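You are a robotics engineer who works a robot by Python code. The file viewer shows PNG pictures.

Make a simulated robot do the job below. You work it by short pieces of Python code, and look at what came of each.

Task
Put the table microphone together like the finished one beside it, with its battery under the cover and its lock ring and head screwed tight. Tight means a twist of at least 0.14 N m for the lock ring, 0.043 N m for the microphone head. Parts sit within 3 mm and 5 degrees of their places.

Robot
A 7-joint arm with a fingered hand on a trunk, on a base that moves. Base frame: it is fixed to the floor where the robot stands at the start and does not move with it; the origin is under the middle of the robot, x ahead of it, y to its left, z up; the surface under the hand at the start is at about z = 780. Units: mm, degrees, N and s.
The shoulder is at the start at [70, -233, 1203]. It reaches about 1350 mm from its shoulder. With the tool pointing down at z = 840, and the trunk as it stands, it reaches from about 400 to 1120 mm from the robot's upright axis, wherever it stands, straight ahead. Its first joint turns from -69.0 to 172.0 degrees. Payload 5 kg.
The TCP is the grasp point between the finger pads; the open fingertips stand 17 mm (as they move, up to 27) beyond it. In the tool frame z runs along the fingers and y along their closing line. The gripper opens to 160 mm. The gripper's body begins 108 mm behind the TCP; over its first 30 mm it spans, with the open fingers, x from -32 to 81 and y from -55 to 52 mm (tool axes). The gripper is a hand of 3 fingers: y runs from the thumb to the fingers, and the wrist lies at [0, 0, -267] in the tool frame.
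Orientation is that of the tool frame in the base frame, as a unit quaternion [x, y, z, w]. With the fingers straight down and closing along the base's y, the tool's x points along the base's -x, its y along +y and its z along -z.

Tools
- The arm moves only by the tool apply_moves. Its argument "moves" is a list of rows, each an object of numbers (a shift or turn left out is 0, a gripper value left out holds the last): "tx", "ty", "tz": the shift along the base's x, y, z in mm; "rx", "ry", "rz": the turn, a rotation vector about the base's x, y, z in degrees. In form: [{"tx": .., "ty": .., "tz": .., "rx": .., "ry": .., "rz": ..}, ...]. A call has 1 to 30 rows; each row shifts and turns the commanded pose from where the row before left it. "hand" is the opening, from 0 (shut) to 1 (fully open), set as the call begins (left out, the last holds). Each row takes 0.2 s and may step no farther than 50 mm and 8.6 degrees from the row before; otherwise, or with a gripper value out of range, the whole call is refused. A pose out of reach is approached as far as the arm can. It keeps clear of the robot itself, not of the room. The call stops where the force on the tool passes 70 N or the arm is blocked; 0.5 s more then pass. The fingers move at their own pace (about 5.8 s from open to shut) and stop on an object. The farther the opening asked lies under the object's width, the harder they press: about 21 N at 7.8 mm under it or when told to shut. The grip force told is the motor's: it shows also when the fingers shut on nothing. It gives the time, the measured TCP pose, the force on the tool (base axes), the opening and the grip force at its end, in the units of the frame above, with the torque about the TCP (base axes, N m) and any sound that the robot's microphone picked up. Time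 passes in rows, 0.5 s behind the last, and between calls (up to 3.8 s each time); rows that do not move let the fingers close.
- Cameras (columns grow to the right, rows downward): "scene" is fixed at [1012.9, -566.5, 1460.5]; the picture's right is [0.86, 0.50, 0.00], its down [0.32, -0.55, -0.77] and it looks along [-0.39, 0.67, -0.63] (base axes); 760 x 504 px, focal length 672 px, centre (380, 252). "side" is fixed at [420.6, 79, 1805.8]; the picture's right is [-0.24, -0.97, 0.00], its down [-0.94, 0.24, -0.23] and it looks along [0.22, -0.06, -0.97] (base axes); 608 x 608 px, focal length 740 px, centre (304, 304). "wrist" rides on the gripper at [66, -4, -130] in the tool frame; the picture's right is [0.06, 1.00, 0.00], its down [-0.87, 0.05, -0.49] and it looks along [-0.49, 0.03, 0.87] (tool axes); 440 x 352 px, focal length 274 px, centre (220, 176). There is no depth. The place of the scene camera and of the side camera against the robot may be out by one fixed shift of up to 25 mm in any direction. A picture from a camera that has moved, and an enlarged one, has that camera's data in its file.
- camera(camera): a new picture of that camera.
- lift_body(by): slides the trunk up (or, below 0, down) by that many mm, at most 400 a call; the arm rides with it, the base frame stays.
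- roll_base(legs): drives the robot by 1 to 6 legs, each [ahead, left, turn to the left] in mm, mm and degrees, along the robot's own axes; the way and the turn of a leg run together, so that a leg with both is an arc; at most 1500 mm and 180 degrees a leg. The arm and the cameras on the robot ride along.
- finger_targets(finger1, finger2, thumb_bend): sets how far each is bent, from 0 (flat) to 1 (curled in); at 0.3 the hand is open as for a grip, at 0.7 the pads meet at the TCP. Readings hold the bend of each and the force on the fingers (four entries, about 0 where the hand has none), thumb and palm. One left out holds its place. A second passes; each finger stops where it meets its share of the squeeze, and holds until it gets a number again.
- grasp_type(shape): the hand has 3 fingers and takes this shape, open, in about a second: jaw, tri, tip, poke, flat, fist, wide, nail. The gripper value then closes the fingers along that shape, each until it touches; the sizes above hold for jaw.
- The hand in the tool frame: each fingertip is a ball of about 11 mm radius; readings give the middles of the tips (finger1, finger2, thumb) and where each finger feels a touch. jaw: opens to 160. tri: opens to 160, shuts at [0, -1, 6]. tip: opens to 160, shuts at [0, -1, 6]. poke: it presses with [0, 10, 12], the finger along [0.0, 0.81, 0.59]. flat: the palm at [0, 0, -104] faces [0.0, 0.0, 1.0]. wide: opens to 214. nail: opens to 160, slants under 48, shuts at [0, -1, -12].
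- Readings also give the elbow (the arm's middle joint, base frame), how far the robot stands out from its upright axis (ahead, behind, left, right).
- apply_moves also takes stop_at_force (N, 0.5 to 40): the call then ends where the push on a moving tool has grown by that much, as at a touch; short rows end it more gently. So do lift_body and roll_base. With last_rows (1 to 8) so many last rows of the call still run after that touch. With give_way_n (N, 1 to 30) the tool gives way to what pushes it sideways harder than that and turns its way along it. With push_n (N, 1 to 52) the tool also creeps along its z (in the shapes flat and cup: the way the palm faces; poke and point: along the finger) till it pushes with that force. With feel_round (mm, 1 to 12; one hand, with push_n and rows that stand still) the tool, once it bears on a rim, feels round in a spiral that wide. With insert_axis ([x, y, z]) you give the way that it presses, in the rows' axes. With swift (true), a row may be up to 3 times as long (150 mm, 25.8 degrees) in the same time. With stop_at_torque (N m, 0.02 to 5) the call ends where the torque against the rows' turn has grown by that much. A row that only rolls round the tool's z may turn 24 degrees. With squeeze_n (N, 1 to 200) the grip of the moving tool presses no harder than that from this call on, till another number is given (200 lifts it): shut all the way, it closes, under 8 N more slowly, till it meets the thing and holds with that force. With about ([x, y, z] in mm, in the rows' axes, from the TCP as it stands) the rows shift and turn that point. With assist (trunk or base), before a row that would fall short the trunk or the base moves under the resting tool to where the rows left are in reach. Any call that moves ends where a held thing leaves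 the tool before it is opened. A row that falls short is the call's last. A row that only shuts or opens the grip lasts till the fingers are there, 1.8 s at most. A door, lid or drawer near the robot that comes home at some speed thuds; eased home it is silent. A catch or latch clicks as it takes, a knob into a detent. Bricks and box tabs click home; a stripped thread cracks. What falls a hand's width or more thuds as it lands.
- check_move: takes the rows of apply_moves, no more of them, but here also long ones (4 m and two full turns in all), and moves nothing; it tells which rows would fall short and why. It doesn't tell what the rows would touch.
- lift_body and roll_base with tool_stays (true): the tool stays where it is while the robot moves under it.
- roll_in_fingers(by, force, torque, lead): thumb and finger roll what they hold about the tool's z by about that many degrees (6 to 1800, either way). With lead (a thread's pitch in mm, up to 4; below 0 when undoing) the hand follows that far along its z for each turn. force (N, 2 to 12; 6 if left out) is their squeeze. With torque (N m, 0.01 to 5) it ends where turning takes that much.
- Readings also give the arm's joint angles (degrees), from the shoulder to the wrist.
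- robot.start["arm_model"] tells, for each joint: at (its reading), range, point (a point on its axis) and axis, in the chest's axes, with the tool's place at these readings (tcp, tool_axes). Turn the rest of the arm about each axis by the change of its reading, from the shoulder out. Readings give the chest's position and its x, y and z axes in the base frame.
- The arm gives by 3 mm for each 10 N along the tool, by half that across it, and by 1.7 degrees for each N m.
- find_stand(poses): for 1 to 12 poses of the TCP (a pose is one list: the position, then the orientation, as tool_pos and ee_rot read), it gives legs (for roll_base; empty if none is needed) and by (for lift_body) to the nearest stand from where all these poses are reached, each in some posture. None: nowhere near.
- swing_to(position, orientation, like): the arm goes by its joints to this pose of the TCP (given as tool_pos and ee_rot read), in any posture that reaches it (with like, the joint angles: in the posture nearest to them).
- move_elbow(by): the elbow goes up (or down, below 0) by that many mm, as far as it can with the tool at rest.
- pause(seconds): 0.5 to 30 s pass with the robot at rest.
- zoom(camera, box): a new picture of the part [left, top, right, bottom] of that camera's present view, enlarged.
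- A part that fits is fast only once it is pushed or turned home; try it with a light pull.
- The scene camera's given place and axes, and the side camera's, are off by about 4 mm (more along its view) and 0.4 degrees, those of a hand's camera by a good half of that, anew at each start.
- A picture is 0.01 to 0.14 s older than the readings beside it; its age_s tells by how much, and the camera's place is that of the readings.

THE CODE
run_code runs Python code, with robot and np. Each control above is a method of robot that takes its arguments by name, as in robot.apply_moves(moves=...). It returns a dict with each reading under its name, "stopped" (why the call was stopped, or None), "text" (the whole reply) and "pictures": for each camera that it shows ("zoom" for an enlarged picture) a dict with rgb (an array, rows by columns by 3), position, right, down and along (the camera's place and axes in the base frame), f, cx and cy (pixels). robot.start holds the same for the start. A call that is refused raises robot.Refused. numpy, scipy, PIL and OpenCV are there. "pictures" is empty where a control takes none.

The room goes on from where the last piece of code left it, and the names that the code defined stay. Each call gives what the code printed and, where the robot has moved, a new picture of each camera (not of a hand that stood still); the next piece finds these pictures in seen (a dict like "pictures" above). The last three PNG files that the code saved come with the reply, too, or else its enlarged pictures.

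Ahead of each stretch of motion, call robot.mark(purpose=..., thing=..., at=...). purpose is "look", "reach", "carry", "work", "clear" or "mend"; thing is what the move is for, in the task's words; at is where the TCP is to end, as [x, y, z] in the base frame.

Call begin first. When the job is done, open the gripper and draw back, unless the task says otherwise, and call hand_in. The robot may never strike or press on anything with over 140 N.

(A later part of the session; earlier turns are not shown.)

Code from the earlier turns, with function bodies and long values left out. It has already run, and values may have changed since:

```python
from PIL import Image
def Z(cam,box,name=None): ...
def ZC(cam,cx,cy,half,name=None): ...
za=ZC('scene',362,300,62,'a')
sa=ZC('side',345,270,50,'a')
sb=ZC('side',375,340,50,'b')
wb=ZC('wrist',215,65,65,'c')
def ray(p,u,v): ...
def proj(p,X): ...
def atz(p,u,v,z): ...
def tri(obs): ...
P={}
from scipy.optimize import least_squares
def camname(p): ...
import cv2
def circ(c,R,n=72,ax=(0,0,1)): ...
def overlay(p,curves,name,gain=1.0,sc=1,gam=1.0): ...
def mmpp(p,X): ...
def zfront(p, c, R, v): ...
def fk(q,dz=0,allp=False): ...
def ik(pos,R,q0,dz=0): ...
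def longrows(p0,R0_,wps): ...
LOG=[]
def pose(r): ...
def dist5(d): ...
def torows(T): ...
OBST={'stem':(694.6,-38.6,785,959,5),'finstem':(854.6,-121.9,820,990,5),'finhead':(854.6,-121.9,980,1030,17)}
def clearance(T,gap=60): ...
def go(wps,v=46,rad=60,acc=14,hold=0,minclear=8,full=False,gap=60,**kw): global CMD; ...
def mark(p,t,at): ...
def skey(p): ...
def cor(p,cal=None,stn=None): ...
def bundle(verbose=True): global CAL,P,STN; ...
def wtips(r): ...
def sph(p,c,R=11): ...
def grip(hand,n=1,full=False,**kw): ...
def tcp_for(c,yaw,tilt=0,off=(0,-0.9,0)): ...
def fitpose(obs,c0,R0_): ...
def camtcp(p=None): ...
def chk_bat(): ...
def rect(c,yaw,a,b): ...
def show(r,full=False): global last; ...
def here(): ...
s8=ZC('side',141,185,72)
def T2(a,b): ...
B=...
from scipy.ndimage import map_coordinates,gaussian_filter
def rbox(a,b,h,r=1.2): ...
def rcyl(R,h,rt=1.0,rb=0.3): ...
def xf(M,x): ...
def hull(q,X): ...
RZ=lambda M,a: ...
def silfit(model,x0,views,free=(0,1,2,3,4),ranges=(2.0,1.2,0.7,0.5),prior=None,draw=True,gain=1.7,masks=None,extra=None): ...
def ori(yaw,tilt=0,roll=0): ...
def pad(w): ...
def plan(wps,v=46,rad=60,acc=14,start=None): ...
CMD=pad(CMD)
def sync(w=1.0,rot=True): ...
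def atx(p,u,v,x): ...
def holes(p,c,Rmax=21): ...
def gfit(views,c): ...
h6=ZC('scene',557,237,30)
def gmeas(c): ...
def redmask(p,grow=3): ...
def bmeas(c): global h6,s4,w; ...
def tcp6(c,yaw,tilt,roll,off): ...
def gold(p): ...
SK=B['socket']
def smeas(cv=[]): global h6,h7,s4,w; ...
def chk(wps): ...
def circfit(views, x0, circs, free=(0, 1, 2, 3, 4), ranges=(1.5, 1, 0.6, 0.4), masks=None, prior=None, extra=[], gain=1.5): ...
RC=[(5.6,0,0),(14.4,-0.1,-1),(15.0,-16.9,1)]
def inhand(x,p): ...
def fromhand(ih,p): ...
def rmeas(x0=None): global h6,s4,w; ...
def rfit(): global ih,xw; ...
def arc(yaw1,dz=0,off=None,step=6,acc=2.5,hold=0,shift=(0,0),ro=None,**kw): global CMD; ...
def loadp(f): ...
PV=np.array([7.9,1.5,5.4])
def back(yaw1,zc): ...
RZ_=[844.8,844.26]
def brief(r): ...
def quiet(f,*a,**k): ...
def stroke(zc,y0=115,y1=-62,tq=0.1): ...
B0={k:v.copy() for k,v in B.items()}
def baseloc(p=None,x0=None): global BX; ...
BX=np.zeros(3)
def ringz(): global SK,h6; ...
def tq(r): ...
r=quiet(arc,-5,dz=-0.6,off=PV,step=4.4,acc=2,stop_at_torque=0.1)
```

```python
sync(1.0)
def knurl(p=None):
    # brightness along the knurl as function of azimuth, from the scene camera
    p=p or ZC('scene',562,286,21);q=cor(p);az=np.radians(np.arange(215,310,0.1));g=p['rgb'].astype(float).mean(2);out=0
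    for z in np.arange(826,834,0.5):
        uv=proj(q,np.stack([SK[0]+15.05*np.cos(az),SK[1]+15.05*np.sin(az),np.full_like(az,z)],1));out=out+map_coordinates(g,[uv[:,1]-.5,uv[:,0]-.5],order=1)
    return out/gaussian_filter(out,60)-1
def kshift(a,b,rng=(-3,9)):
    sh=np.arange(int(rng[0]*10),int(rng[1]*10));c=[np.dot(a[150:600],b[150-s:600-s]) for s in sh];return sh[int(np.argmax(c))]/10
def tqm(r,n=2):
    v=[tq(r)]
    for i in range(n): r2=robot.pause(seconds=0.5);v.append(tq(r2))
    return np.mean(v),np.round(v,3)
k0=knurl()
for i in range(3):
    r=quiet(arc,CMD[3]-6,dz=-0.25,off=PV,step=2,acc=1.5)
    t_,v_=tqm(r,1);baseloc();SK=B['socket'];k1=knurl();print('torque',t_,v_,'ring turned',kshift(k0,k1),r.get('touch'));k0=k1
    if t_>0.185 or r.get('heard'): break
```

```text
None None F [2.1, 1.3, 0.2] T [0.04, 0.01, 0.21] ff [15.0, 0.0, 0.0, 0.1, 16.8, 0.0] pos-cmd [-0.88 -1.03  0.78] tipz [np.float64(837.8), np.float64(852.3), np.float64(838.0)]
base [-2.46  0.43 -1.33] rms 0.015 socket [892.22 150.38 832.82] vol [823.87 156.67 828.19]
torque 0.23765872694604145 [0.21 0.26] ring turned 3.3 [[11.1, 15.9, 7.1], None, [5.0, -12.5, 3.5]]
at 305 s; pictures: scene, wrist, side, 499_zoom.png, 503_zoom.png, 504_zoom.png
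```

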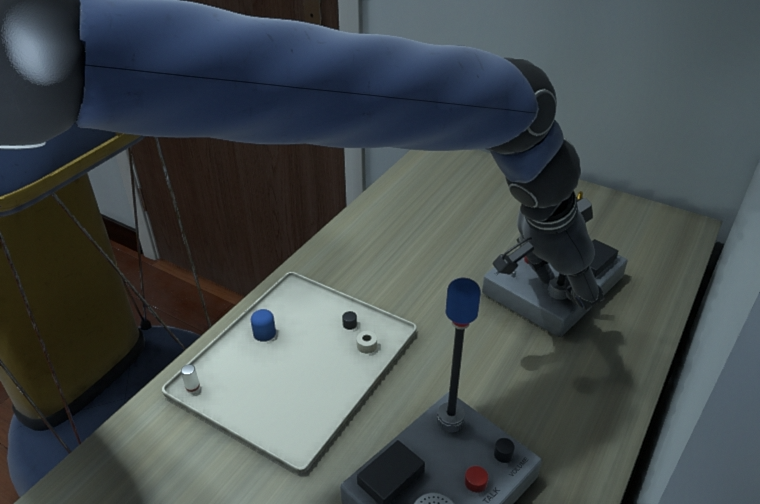

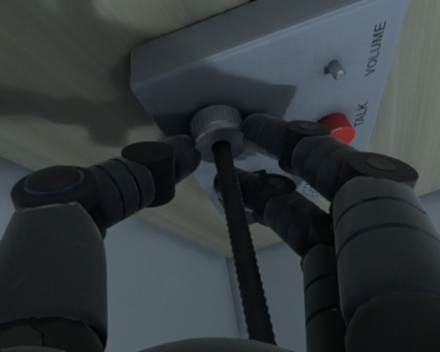

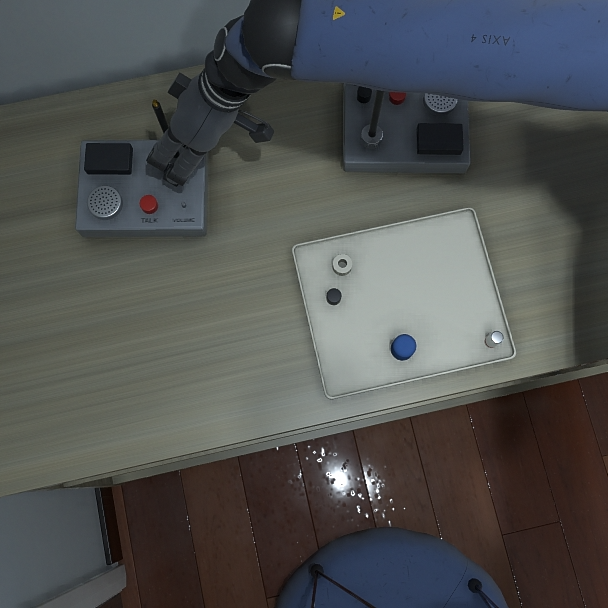

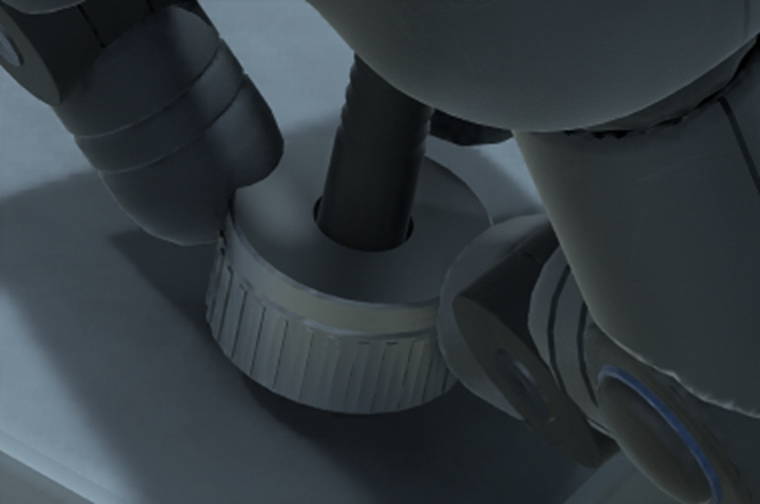

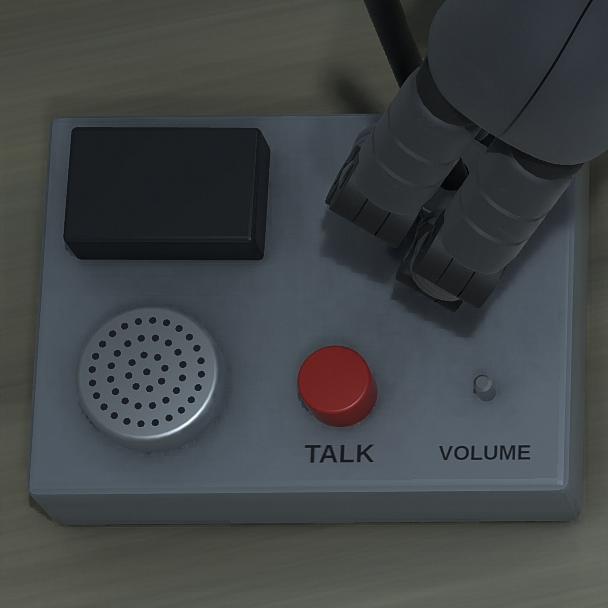

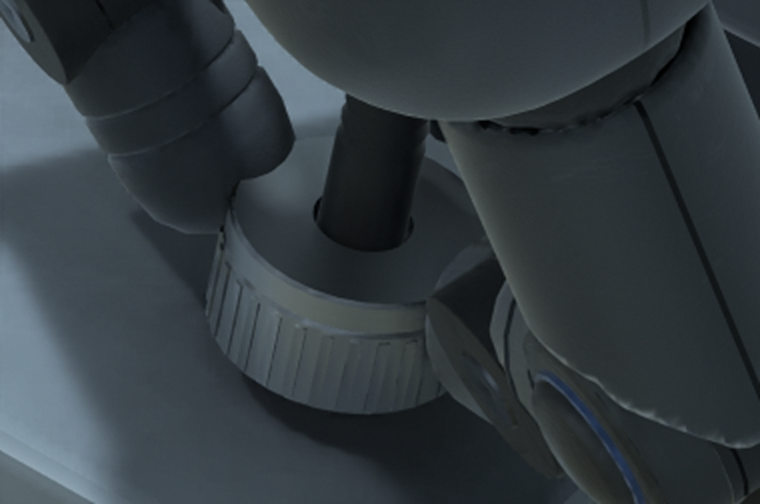

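```python
xk=silfit(lambda x:rcyl(x[6],x[7],x[8]),np.r_[P['knob']+[0,0,0.5],0,0,0,10.3,17,1.5],[za,sa,wb,sb],free=(0,1,2,6,7,8),ranges=(1,.7,.5,.4),draw=False)
MK=rcyl(*xk[6:9]);OBST['stem']=(SK[0],SK[1],820,992,5)
a=np.radians(180+CMD[3]+8);ex=np.array([np.cos(a),np.sin(a),0,0,0,0])
mark('clear','lock ring',CMD+70*ex+[0,0,55,0,0,0])
r=grip(38/160)
KOFF=(0,3.3,5)
g=tcp6([xk[0],xk[1],797.6],-5,0,2.3,KOFF)
mark('reach','volume knob',g)
T=[CMD+[0,0,22,0,0,0]+8*ex,CMD+80*ex+[0,0,55,0,0,0],np.r_[g[:2]+[25,15],900,5,4,3],g+[0,0,50,0,0,0],g+[0,0,22,0,0,0]]
Tp=plan(T,38,[15,40,50,20],8);print([clearance(Tp[i:i+2],38)['stem'] for i in range(8)])
r=go(T,rad=[15,40,50,20],acc=8,v=38,minclear=-10)
w=ZC('wrist',220,150,70)
x=silfit(MK,np.r_[xk[:3],0,0,0],[w],free=(0,1));print(x[:3]-xk[:3])
s4=baseloc();h6=ZC('scene',562,286,21);overlay(h6,[],'b',1.6)
```

```text
fit [652.78 -15.57 800.6    0.     0.     0.    10.41  16.4    0.39] n [109, 99, 31, 77] med 0.053
stopped: None | time_s=306.9 tool_pos=[896.6, 152.7, 845.6] wrist_force=[0.9, -0.3, 0.0] torque=[-0.02, 0.04, -0.02] finger_gap=36.6 finger_force=0.1 finger forces=[0.0, 0.0, 0.0, 0.0, 0.1, 0.0] fingertips=[[15.1, 29.8, 7.8], [-15.2, 28.7, 5.7], [0.0, -31.1, 6.0]] joint angles=[101.5, 14.8, -114.7, 82.8, -40.9, 16.1, 21.6]
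  extra {'mean force': [0.56, 0.5, 0.47], "joints allow a turn about the tool's z of": [170.0, -210.0]}
  pos-cmd [-1.18 -0.53  0.78] cam-cmd [-0.18  1.11  0.04] rot err [ 0.06  0.23 -0.39] tips [[864.5, 161.9, 837.8], [882.3, 181.6, 852.5], [922.6, 138.5, 834.5]]
[-5.0, -5.0, -5.0, -5.0, 3.7, 38.0, 61.7, 82.8]
rows 18 clear {'finstem': 68.6, 'finhead': 38.7, 'stem': -5.0}
stopped: None | time_s=310.9 tool_pos=[652.2, -19.8, 824.0] wrist_force=[0.8, -0.5, -0.4] torque=[0.02, 0.0, 0.03] finger_gap=37.2 finger_force=0.0 finger forces=[0.0, 0.0, 0.0, 0.0, 0.1, 0.0] fingertips=[[15.4, 28.9, 6.6], [-15.0, 28.0, 7.4], [0.0, -31.1, 6.0]] joint angles=[106.6, 23.1, -114.1, 115.4, -66.0, 6.1, 95.8]
  extra {"joints allow a turn about the tool's z of": [80.0, -270.0]}
  pos-cmd [-0.28 -0.75 -0.46] cam-cmd [ 1.03 -0.24  0.36] rot err [-0.23  0.12 -0.27] tips [[639.5, 10.6, 818.5], [669.7, 7.0, 817.6], [649.4, -50.5, 816.9]]
fit [653.59 -14.87 800.6    0.     0.     0.  ] n [102] med 0.071
[0.81 0.69 0.  ]
base [-2.46  0.43 -1.32] rms 0.015 socket [892.23 150.38 832.82] vol [823.88 156.67 828.19]
at 311 s; pictures: scene, wrist, side, a.png, b.png
```

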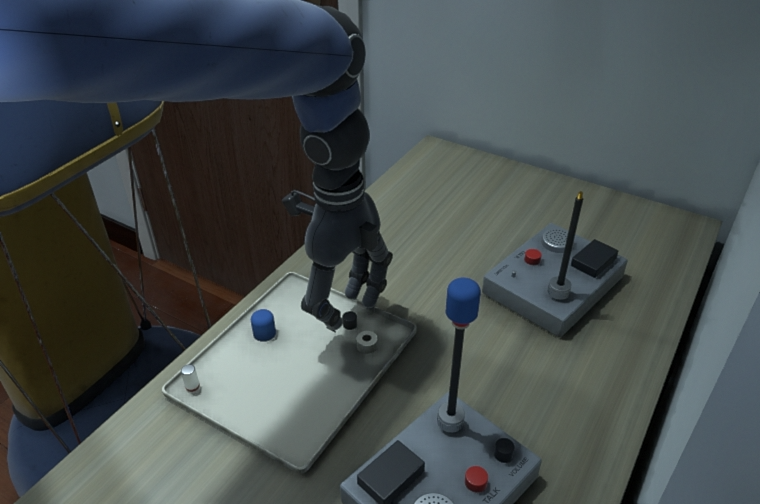

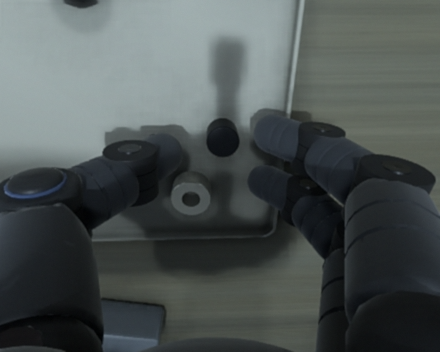

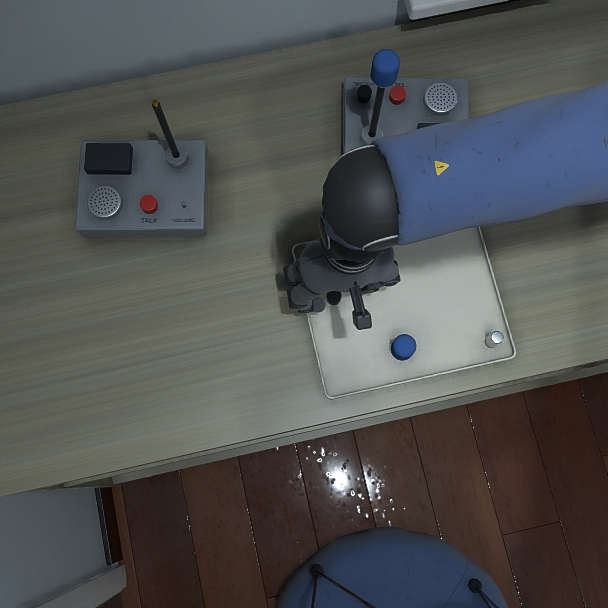

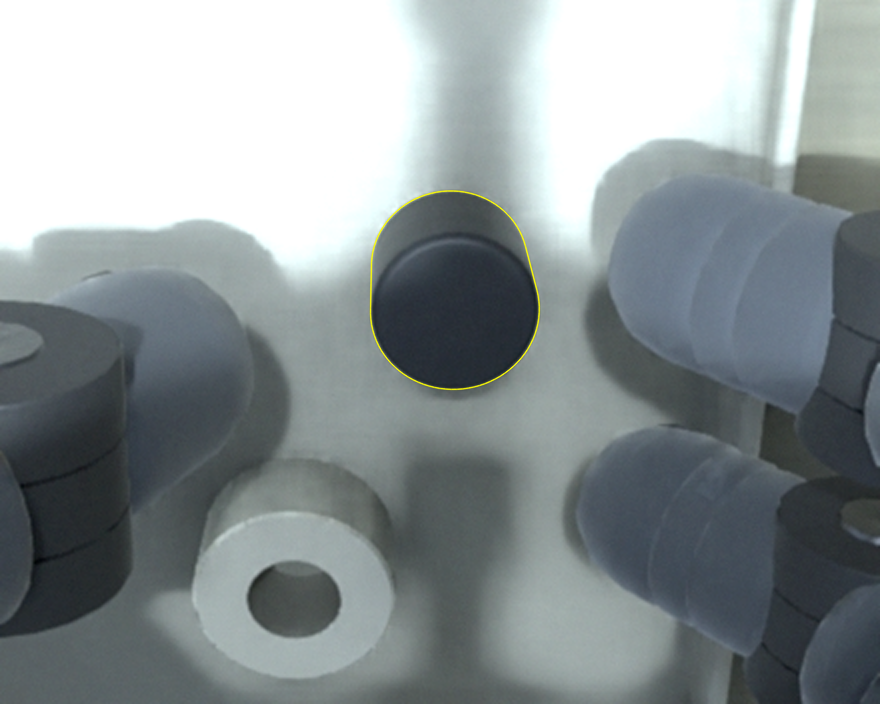

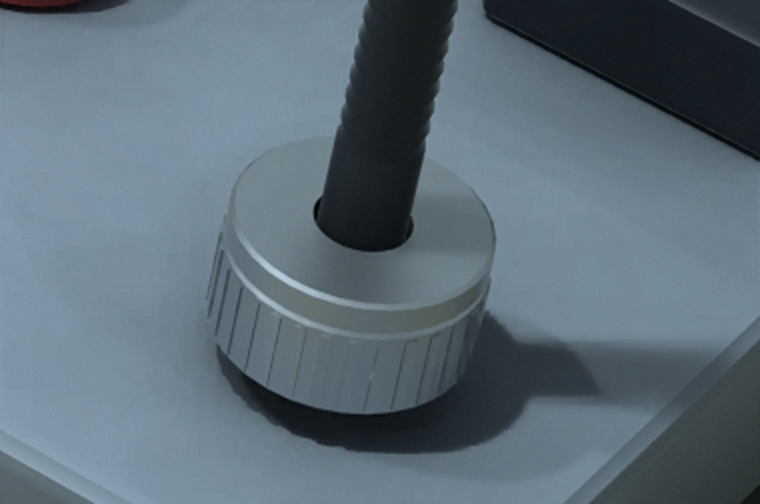

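```python
print(B, P)
k1=ZC('scene',380,252,252,'a');k2=ZC('side',304,304,304,'b');k3=ZC('wrist',220,176,176,'c')
```

```text
{'bat': array([915.1 , 244.55, 831.81]), 'socket': array([892.23, 150.38, 832.82]), 'talk': array([835.15, 203.13, 827.35]), 'vol': array([823.88, 156.67, 828.19]), 'spk': array([853.52, 262.19, 823.12])} {'ring': array([ 650.08, -196.6 ,  801.15]), 'grille': array([ 590.97, -184.57,  795.31]), 'head': array([ 539.57, -210.97,  819.67]), 'knob': array([652.84, -15.64, 801.3 ]), 'stemtip': array([694.44, -38.8 , 958.11]), 'flange': array([694.52, -38.83, 802.17]), 'button': array([ 717.16, -226.16,  796.55]), 'bat1': array([ 644.16, -124.77,  803.62]), 'bat2': array([ 669.78, -103.68,  803.67]), 'bat3': array([ 705.03, -146.01,  803.75]), 'bat4': array([ 679.29, -167.36,  803.8 ]), 'cov1': array([541.82,  -2.2 , 800.46]), 'cov2': array([603.02,   6.07, 800.49]), 'cov3': array([608.65, -33.65, 800.65]), 'cov4': array([547.24, -42.01, 800.56]), 'socket': array([895.79, 152.39, 832.67]), 'talk': array([837.44, 203.67, 827.22]), 'vol': array([827.14, 157.13, 827.72]), 'spk': array([854.67, 263.11, 822.96]), 'bay1': array([905.82, 278.02, 818.47]), 'bay2': array([939.35, 270.77, 818.67]), 'bay3': array([927.39, 215.5 , 818.96]), 'bay4': array([893.73, 222.98, 818.68]), 'fring': array([ 855.37, -121.8 ,  839.83]), 'fbutton': array([ 911.17, -176.2 ,  832.48]), 'fknob': array([ 923.68, -129.73,  836.43])}
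at 311 s; pictures: a.png, b.png, c.png
```

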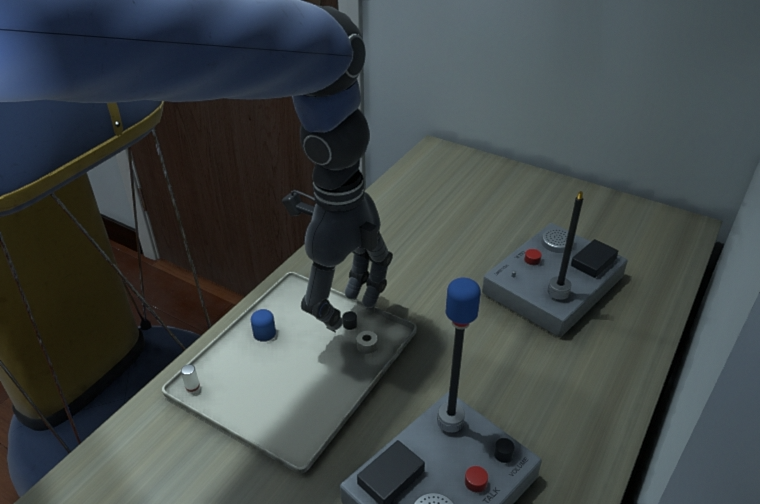

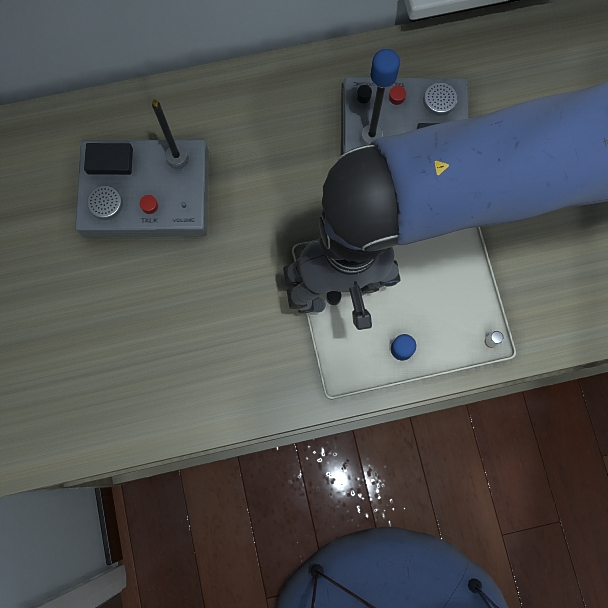

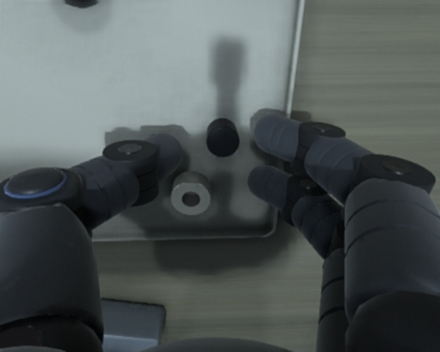

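```python
def bright(p,gain=2.2,gam=0.8): return (255*np.clip(p['rgb']*gain/255.,0,1)**gam).astype(np.uint8)
a1=ZC('scene',514,272,16);a2=ZC('scene',504,450,20);a3=ZC('scene',349,320,18);a4=ZC('side',184,204,14);a5=ZC('side',364,93,14);a6=ZC('side',334,297,14)
Image.fromarray(np.vstack([np.hstack([cv2.resize(bright(p),(456,302)) for p in(a1,a2,a3)]),np.hstack([cv2.resize(bright(p),(456,456)) for p in(a4,a5,a6)])])).save('a.png')
print(last['text'])
```

```text
time_s: 310.9
tool_pos: [652.2, -19.8, 824.0]
ee_rot: [0.046, 0.999, 0.018, 0.0]
wrist_force: [0.8, -0.5, -0.4]
torque: [0.02, 0.0, 0.03]
finger_gap: 37.2
finger_force: 0.0
shape: jaw
bend: [0.61, 0.61, 0.61]
finger forces: [0.0, 0.0, 0.0, 0.0, 0.1, 0.0]
fingertips: [[15.4, 28.9, 6.6], [-15.0, 28.0, 7.4], [0.0, -31.1, 6.0]]
joint angles: [106.6, 23.1, -114.1, 115.4, -66.0, 6.1, 95.8]
elbow: [582.9, -422.7, 1341.9]
joints allow a turn about the tool's z of: [80.0, -270.0]
trunk travel left (down, up): [-596.0, 344.0]
robot x, y, heading: [0.1, -0.9, -0.2]
stands out: [699.0, 280.0, 280.0, 514.0]
chest position: [5.5, -4.1, 1205.6]
chest axes: [[1.0, 0.0, -0.0047], [0.0, 1.0, 0.0028], [0.0047, -0.0028, 1.0]]
at 311 s; pictures: a.png
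```

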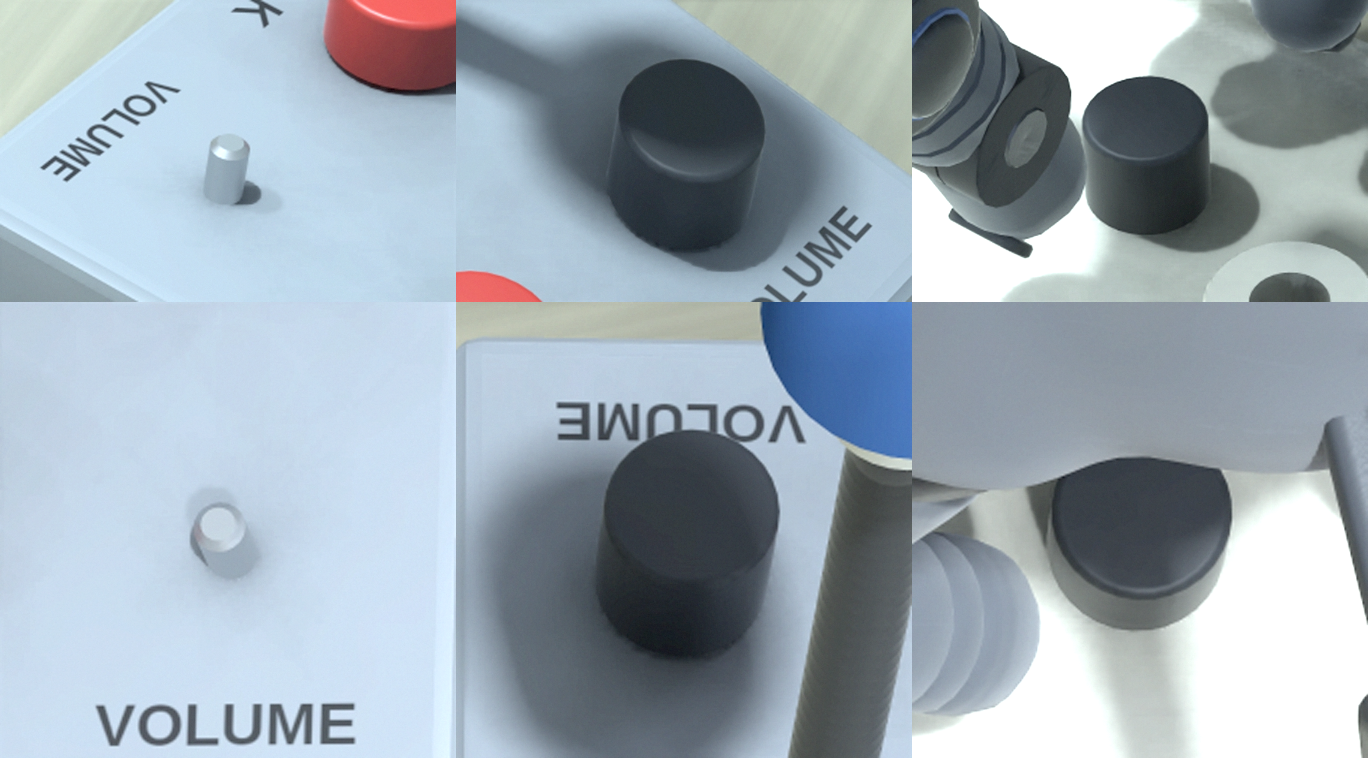

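```python
mark('reach','volume knob',g)
r=quiet(go,[g+[0,0.5,0.3,0,0,0]],v=5,acc=2.5,hand=22/160,stop_at_force=3)
k1=ZC('scene',347,320,36,'a');k3=ZC('wrist',222,150,60,'c')
```

```text
None None F [0.1, -0.2, 0.9] T [0.0, -0.02, 0.0] ff [0.1, 0.1, 0.1, 0.0, 0.1, 0.0] pos-cmd [-1.28 -0.25  0.94] tipz [np.float64(797.6), np.float64(798.0), np.float64(798.2)]
at 313 s; pictures: scene, wrist, side, a.png, c.png
```

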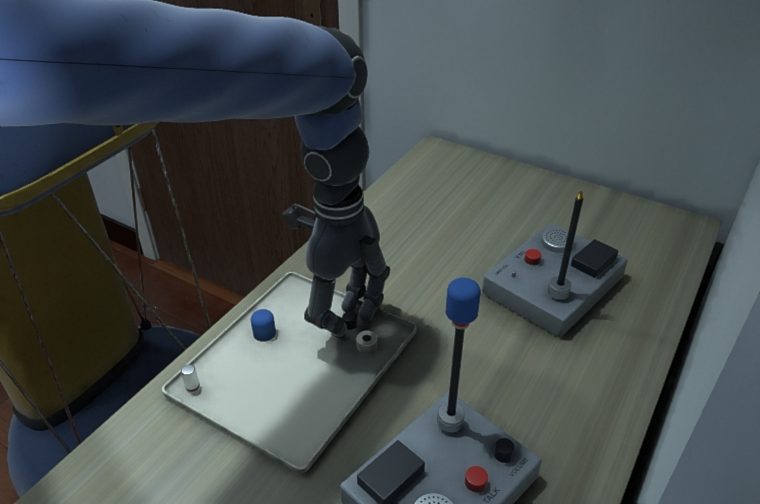

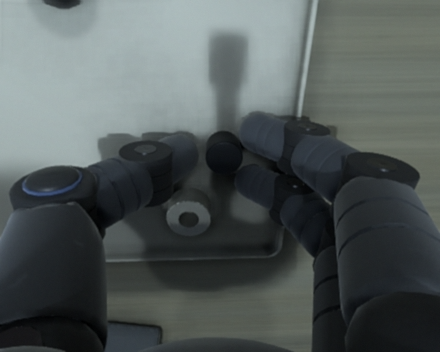

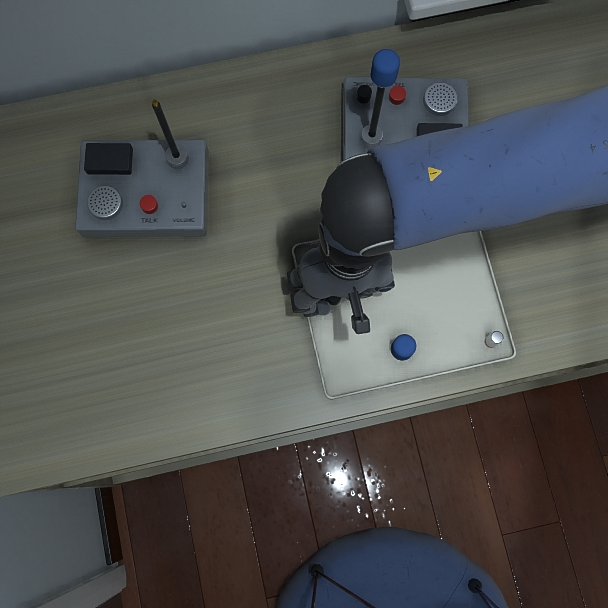

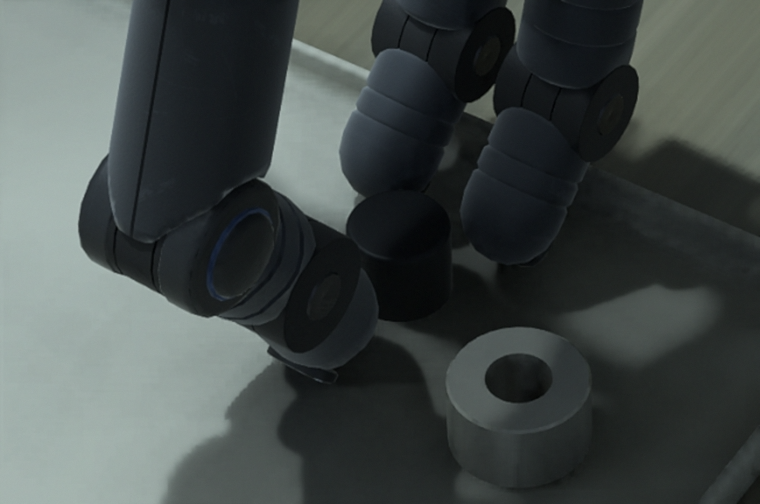

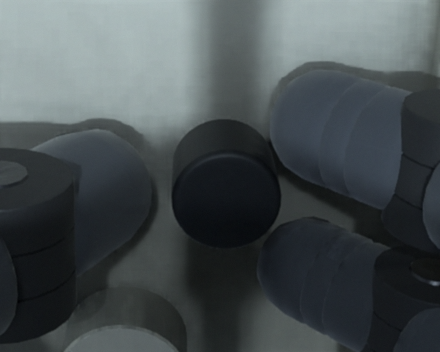

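```python
r=grip(0,2,squeeze_n=14)
k1=ZC('scene',347,320,36,'a');k3=ZC('wrist',222,150,60,'c')
```

```text
stopped: None | time_s=314.1 tool_pos=[651.4, -18.8, 803.5] wrist_force=[-0.2, 0.0, -0.2] torque=[-0.01, -0.02, -0.03] finger_gap=13.1 finger_force=13.8 finger forces=[7.8, 7.7, 0.0, 0.0, 10.1, 0.1] fingertips=[[14.6, 14.9, 5.7], [-15.2, 15.3, 5.4], [-0.4, -15.4, 3.1]] joint angles=[104.9, 22.9, -114.7, 114.9, -65.4, 4.3, 95.4]
  extra {'mean force': [0.02, 0.1, 0.38], 'touch': [[9.3, 10.2, 5.2], [-8.3, 11.1, 5.2], [0.5, -6.6, 4.3]], "joints allow a turn about the tool's z of": [80.0, -270.0]}
  pos-cmd [-1.08 -0.25  0.74] cam-cmd [-0.53 -0.32  0.88] rot err [-0.35  0.01 -0.27] tips [[638.3, -2.4, 798.3], [668.0, -4.8, 798.6], [650.4, -34.1, 799.9]]
at 314 s; pictures: scene, wrist, side, a.png, c.png
```

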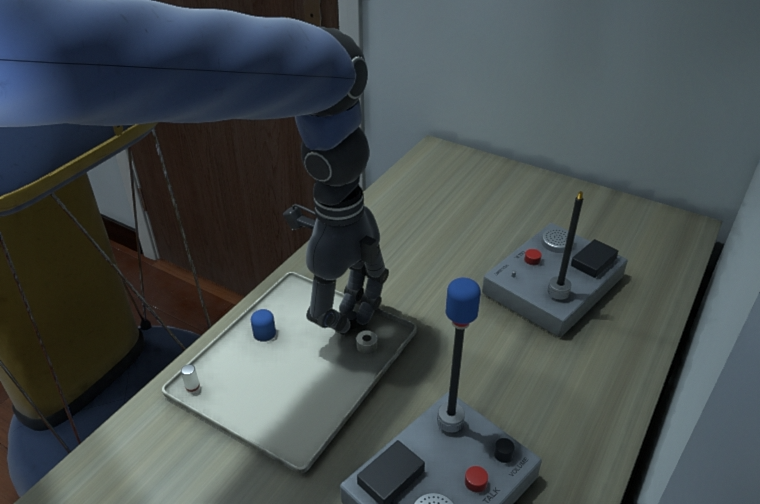

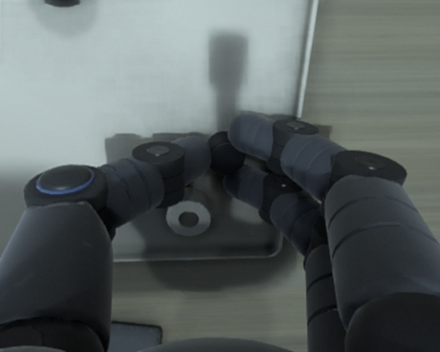

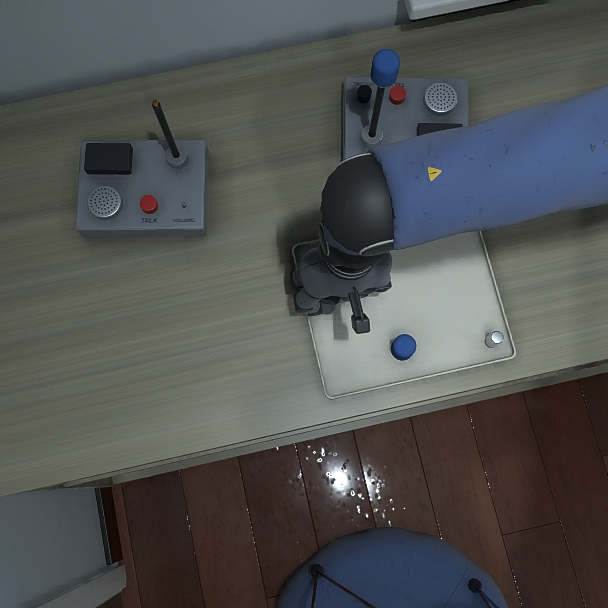

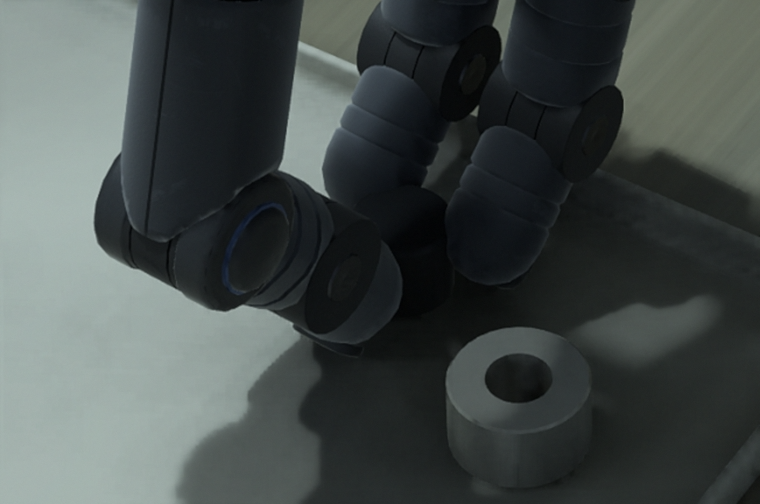

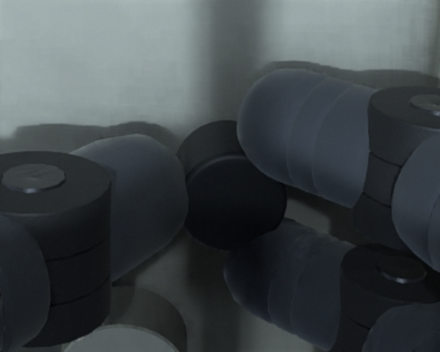

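```python
KT=(0.4,4.2,3.0)
t=tcp6([B['vol'][0],B['vol'][1],828.1+7+16.4],-35,0,2.3,KT)
mark('carry','volume knob',t)
w1=CMD+[0,0,75,0,0,0];w2=t+[-8,-4,35,0,0,0]
r=go([w1,w2,t],v=36,rad=40,acc=6,gap=15)
k1=ZC('scene',514,262,30,'a');k2=ZC('side',182,200,30,'b');k3=ZC('wrist',222,150,60,'c')
```

```text
rows 15 clear {'finstem': 151.2, 'finhead': 137.4, 'stem': 16.2}
stopped: None | time_s=317.4 tool_pos=[823.0, 152.4, 854.4] wrist_force=[-0.2, -0.2, -0.3] torque=[-0.04, -0.01, -0.01] finger_gap=10.7 finger_force=14.0 finger forces=[12.0, 11.7, 0.0, 0.0, 10.4, 0.0] fingertips=[[15.1, 14.5, 4.9], [-14.2, 13.8, 6.7], [-0.2, -15.1, 3.8]] joint angles=[103.8, 3.1, -111.0, 79.8, -70.4, 16.0, 112.5]
  extra {'touch': [[8.9, 9.4, 5.0], [-9.0, 9.7, 4.7], [1.3, -6.1, 4.2]], "joints allow a turn about the tool's z of": [60.0, -300.0]}
  pos-cmd [ 1.27 -0.51  0.07] cam-cmd [ 2.33 -0.25  0.3 ] rot err [-0.06  0.26 -0.02] tips [[819.0, 173.1, 850.1], [842.7, 155.8, 848.2], [814.6, 140.0, 850.0]]
at 317 s; pictures: scene, wrist, side, a.png, b.png, c.png
```

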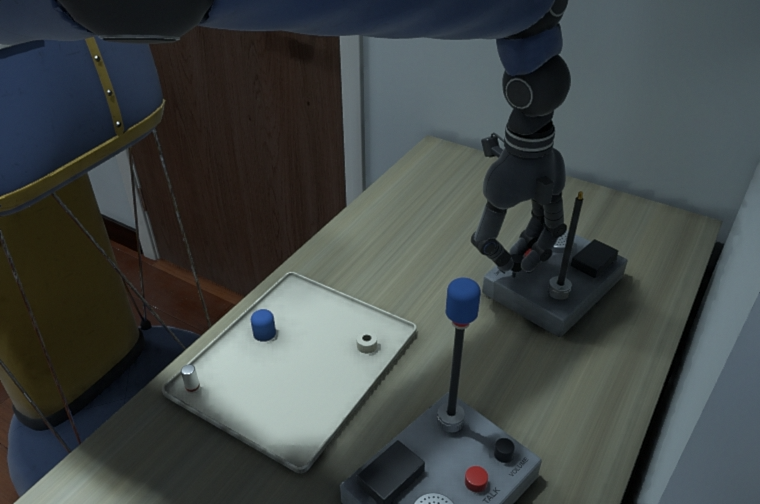

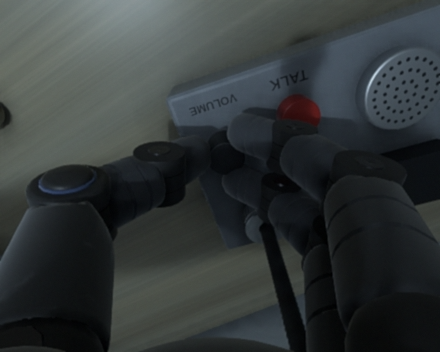

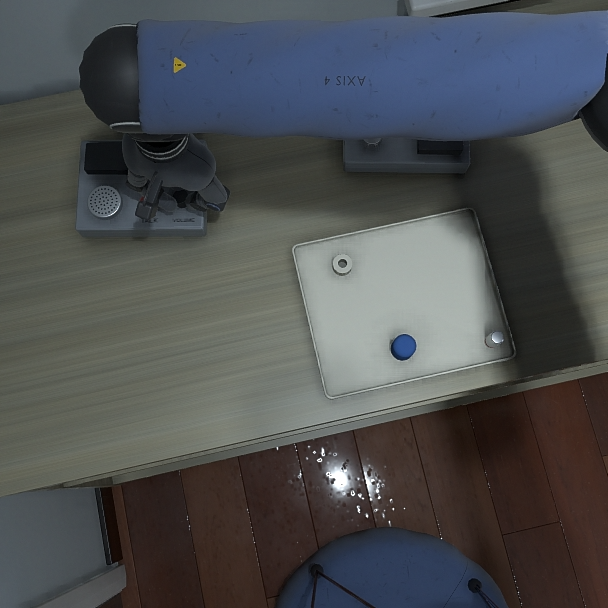

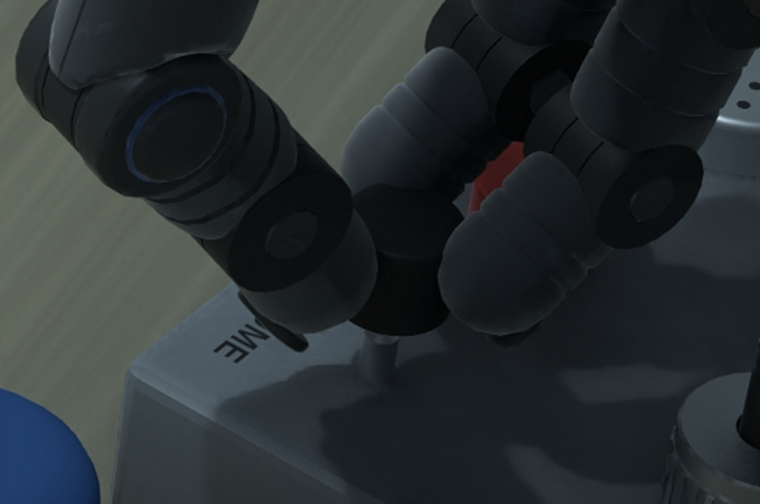

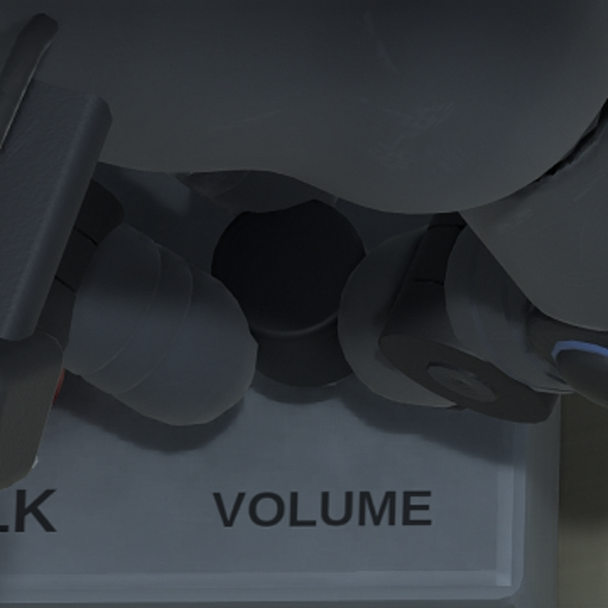

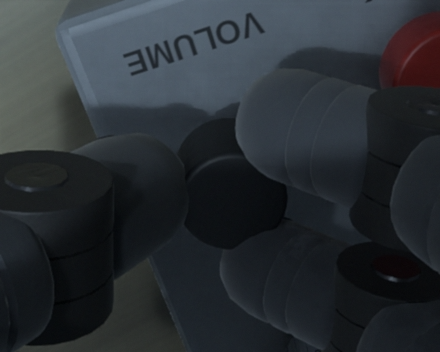

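```python
MS=np.concatenate([circ([0,0,0],2.0,60),circ([0,0,-1.2],3.0,60),circ([0,0,-9.4],3.0,60)])
xs=circfit([a1,a4],[*B['vol'],0,0,0],[(2.0,0,0),(3.0,-1.2,0)],free=(0,1,2),ranges=(0.6,0.4,0.3),gain=2)
s1=np.array(Image.open('a.png'));s2=np.array(Image.open('b.png'))
c0=here()+ori(*CMD[3:])@np.array(KT);print(c0)
x=silfit(MK,[*c0,0,0,0],[k1,k2],ranges=(1.5,1,0.6,0.4),gain=3,prior=[3,3,3,3,3,3],masks=[lambda u,v:((v>318)&(u>352)&(u<445))|((v<215)&(u>355)&(u<462)),lambda u,v:((v>365)&(u>258)&(u<350))|((v<265)&(v>215)&(u<240))|((v<255)&(v>205)&(u>325))])
Image.fromarray(np.hstack([s1,cv2.resize(s2,(504,504))])).save('c.png')
```

```text
cfit [824.05 156.71 828.6    0.     0.     0.  ] [13, 20, 13, 20] 0.057
[825.67 156.3  851.68]
fit [825.   156.38 852.57  -0.25   1.88   0.  ] n [46, 42] med 0.044
at 317 s; pictures: a.png, b.png, c.png
```

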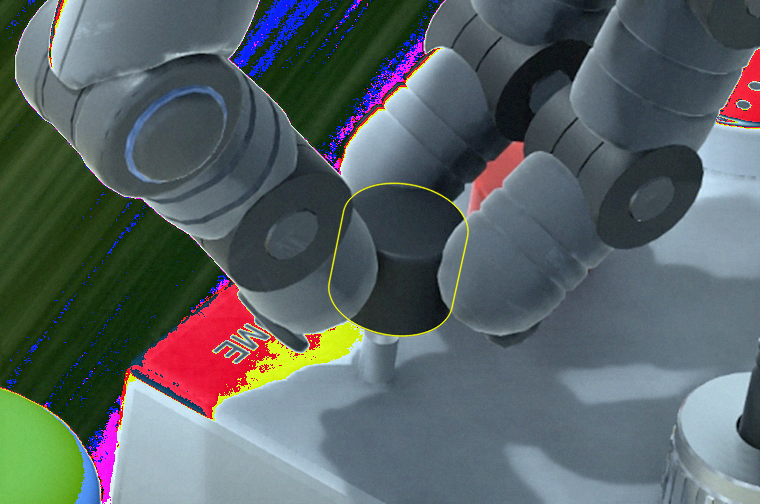

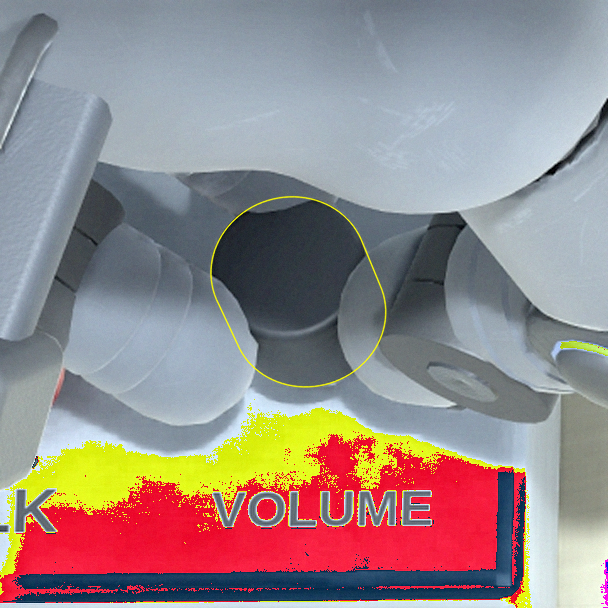

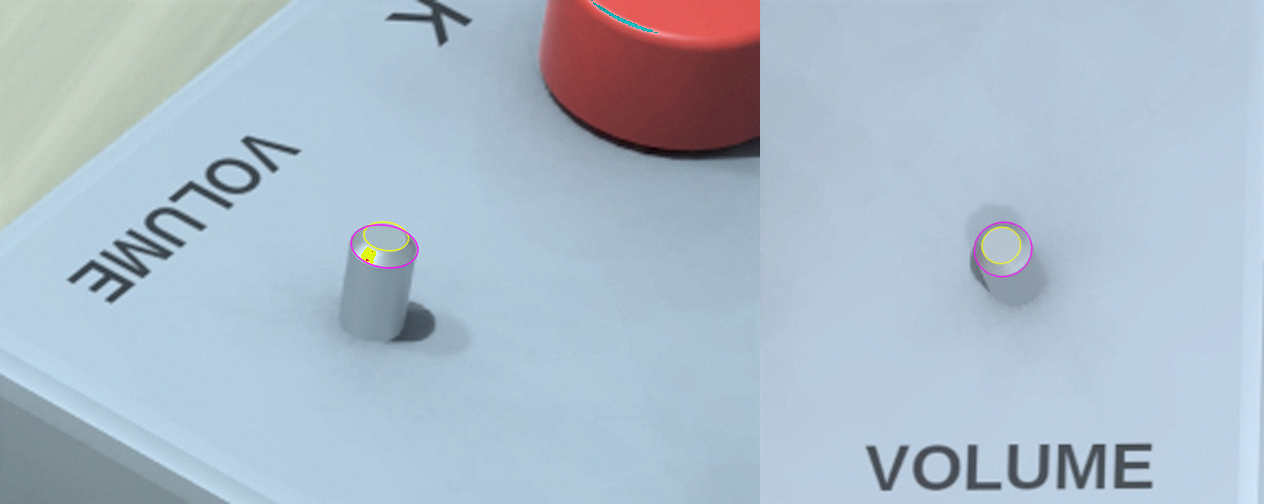

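```python
w1=CMD+[-0.4,0.3,-5.5,0,0,0];w2=w1+[0,0,-11.5,0,0,0]
mark('work','volume knob',w2)
r=go([w1,w2],v=1.6,rad=2,acc=1,hold=2,gap=15,stop_at_force=12)
k1=ZC('scene',514,262,30,'a');k2=ZC('side',182,200,30,'b')
```

```text
rows 12 clear {'finstem': 200.6, 'finhead': 183.6, 'stem': 16.2}
stopped: None | time_s=320.4 tool_pos=[820.4, 152.8, 839.7] wrist_force=[2.3, 0.3, 1.7] torque=[0.0, -0.05, 0.0] finger_gap=10.8 finger_force=13.7 finger forces=[11.7, 12.9, 0.1, 0.0, 10.0, 0.0] fingertips=[[15.1, 14.5, 4.9], [-14.2, 13.8, 6.7], [-0.2, -15.1, 3.8]] joint angles=[102.7, 3.1, -111.2, 80.0, -69.8, 14.8, 112.7]
  extra {'mean force': [2.29, 0.27, 1.59], 'touch': [[9.8, 10.4, 5.3], [-8.9, 10.1, 5.5], [0.9, -6.0, 4.4]], "joints allow a turn about the tool's z of": [60.0, -300.0]}
  pos-cmd [-0.93 -0.41  2.37] cam-cmd [-0.26 -1.55  1.55] rot err [-0.12  0.05 -0.17] tips [[816.5, 173.5, 835.3], [840.1, 156.1, 833.5], [812.0, 140.5, 835.3]]
at 320 s; pictures: scene, wrist, side, a.png, b.png
```

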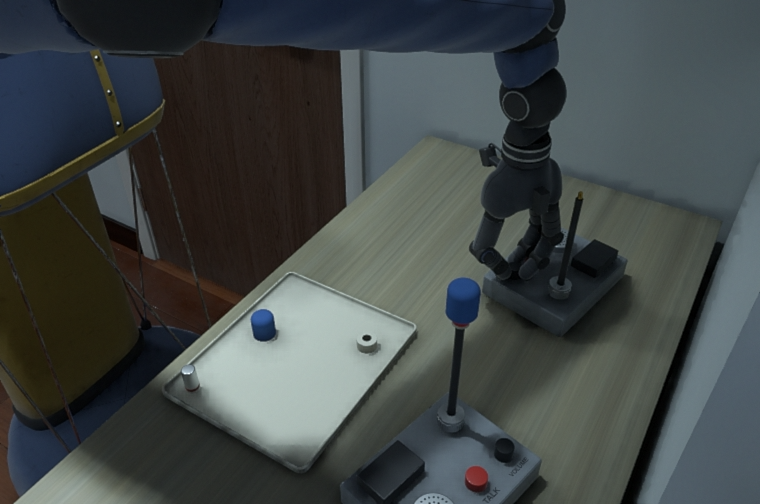

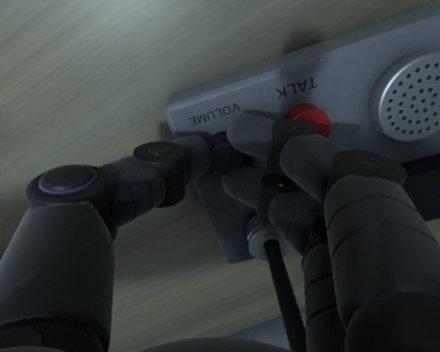

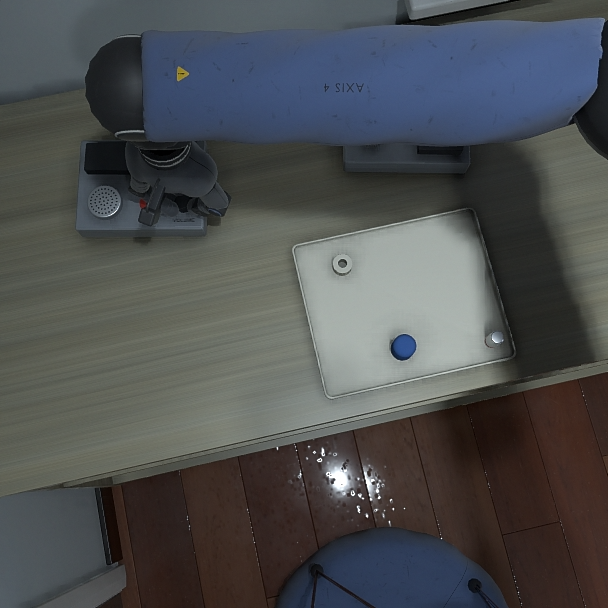

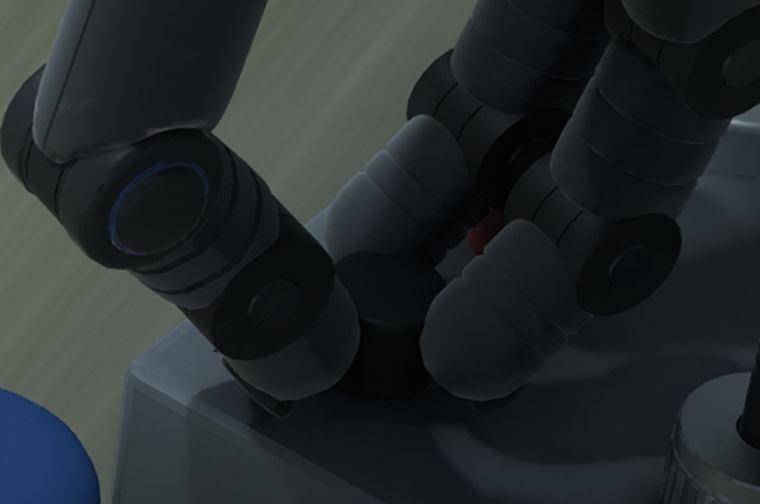

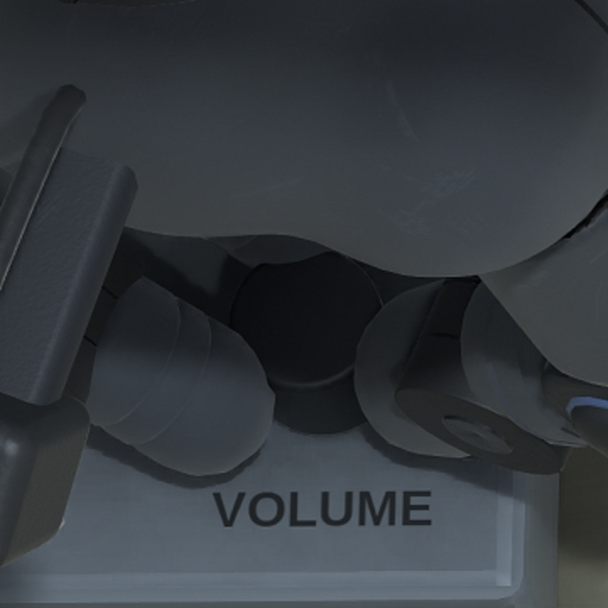

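```python
x=silfit(MK,[824,156.5,837.3,0,0,0],[k1,k2],ranges=(1.2,0.8,0.5,0.4),gain=2.0,draw=False,prior=[3,3,3,3,3,3],masks=[lambda u,v:((v>383)&(u>340)&(u<430))|((v<280)&(u>338)&(u<442)),lambda u,v:((v>412)&(u>276)&(u<368))|((v<320)&(v>265)&(u<260))|((v<300)&(v>255)&(u>345))])
w2=CMD+[0.3,0,-3.0,0,0,0]
r=go([w2],v=1.0,rad=2,acc=1,hold=2,gap=15,stop_at_force=12)
k1=ZC('scene',514,262,30,'a');k2=ZC('side',182,200,30,'b')
```

```text
fit [823.91 156.72 837.02   1.02   1.7    0.  ] n [42, 40] med 0.063
rows 4 clear {'finstem': 199.9, 'finhead': 183.5, 'stem': 16.5}
stopped: None | time_s=321.8 tool_pos=[821.2, 154.4, 838.0] wrist_force=[2.0, 0.0, 7.6] torque=[0.05, -0.07, 0.04] finger_gap=10.9 finger_force=14.5 finger forces=[12.4, 13.0, 0.0, 0.0, 11.8, 0.0] fingertips=[[15.1, 14.5, 4.9], [-14.2, 13.8, 6.7], [-0.2, -15.1, 3.8]] joint angles=[102.6, 3.1, -111.2, 79.9, -69.7, 14.8, 112.6]
  extra {'mean force': [1.64, -0.45, 7.39], 'touch': [[9.4, 9.9, 5.6], [-8.6, 10.1, 4.8], [1.3, -6.3, 4.4]], "joints allow a turn about the tool's z of": [60.0, -300.0]}
  pos-cmd [-0.43  1.19  3.67] cam-cmd [-0.06 -1.45  3.95] rot err [-0.12  0.05 -0.17] tips [[817.3, 175.1, 833.6], [840.9, 157.7, 831.8], [812.8, 142.1, 833.6]]
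at 322 s; pictures: scene, wrist, side, a.png, b.png
```

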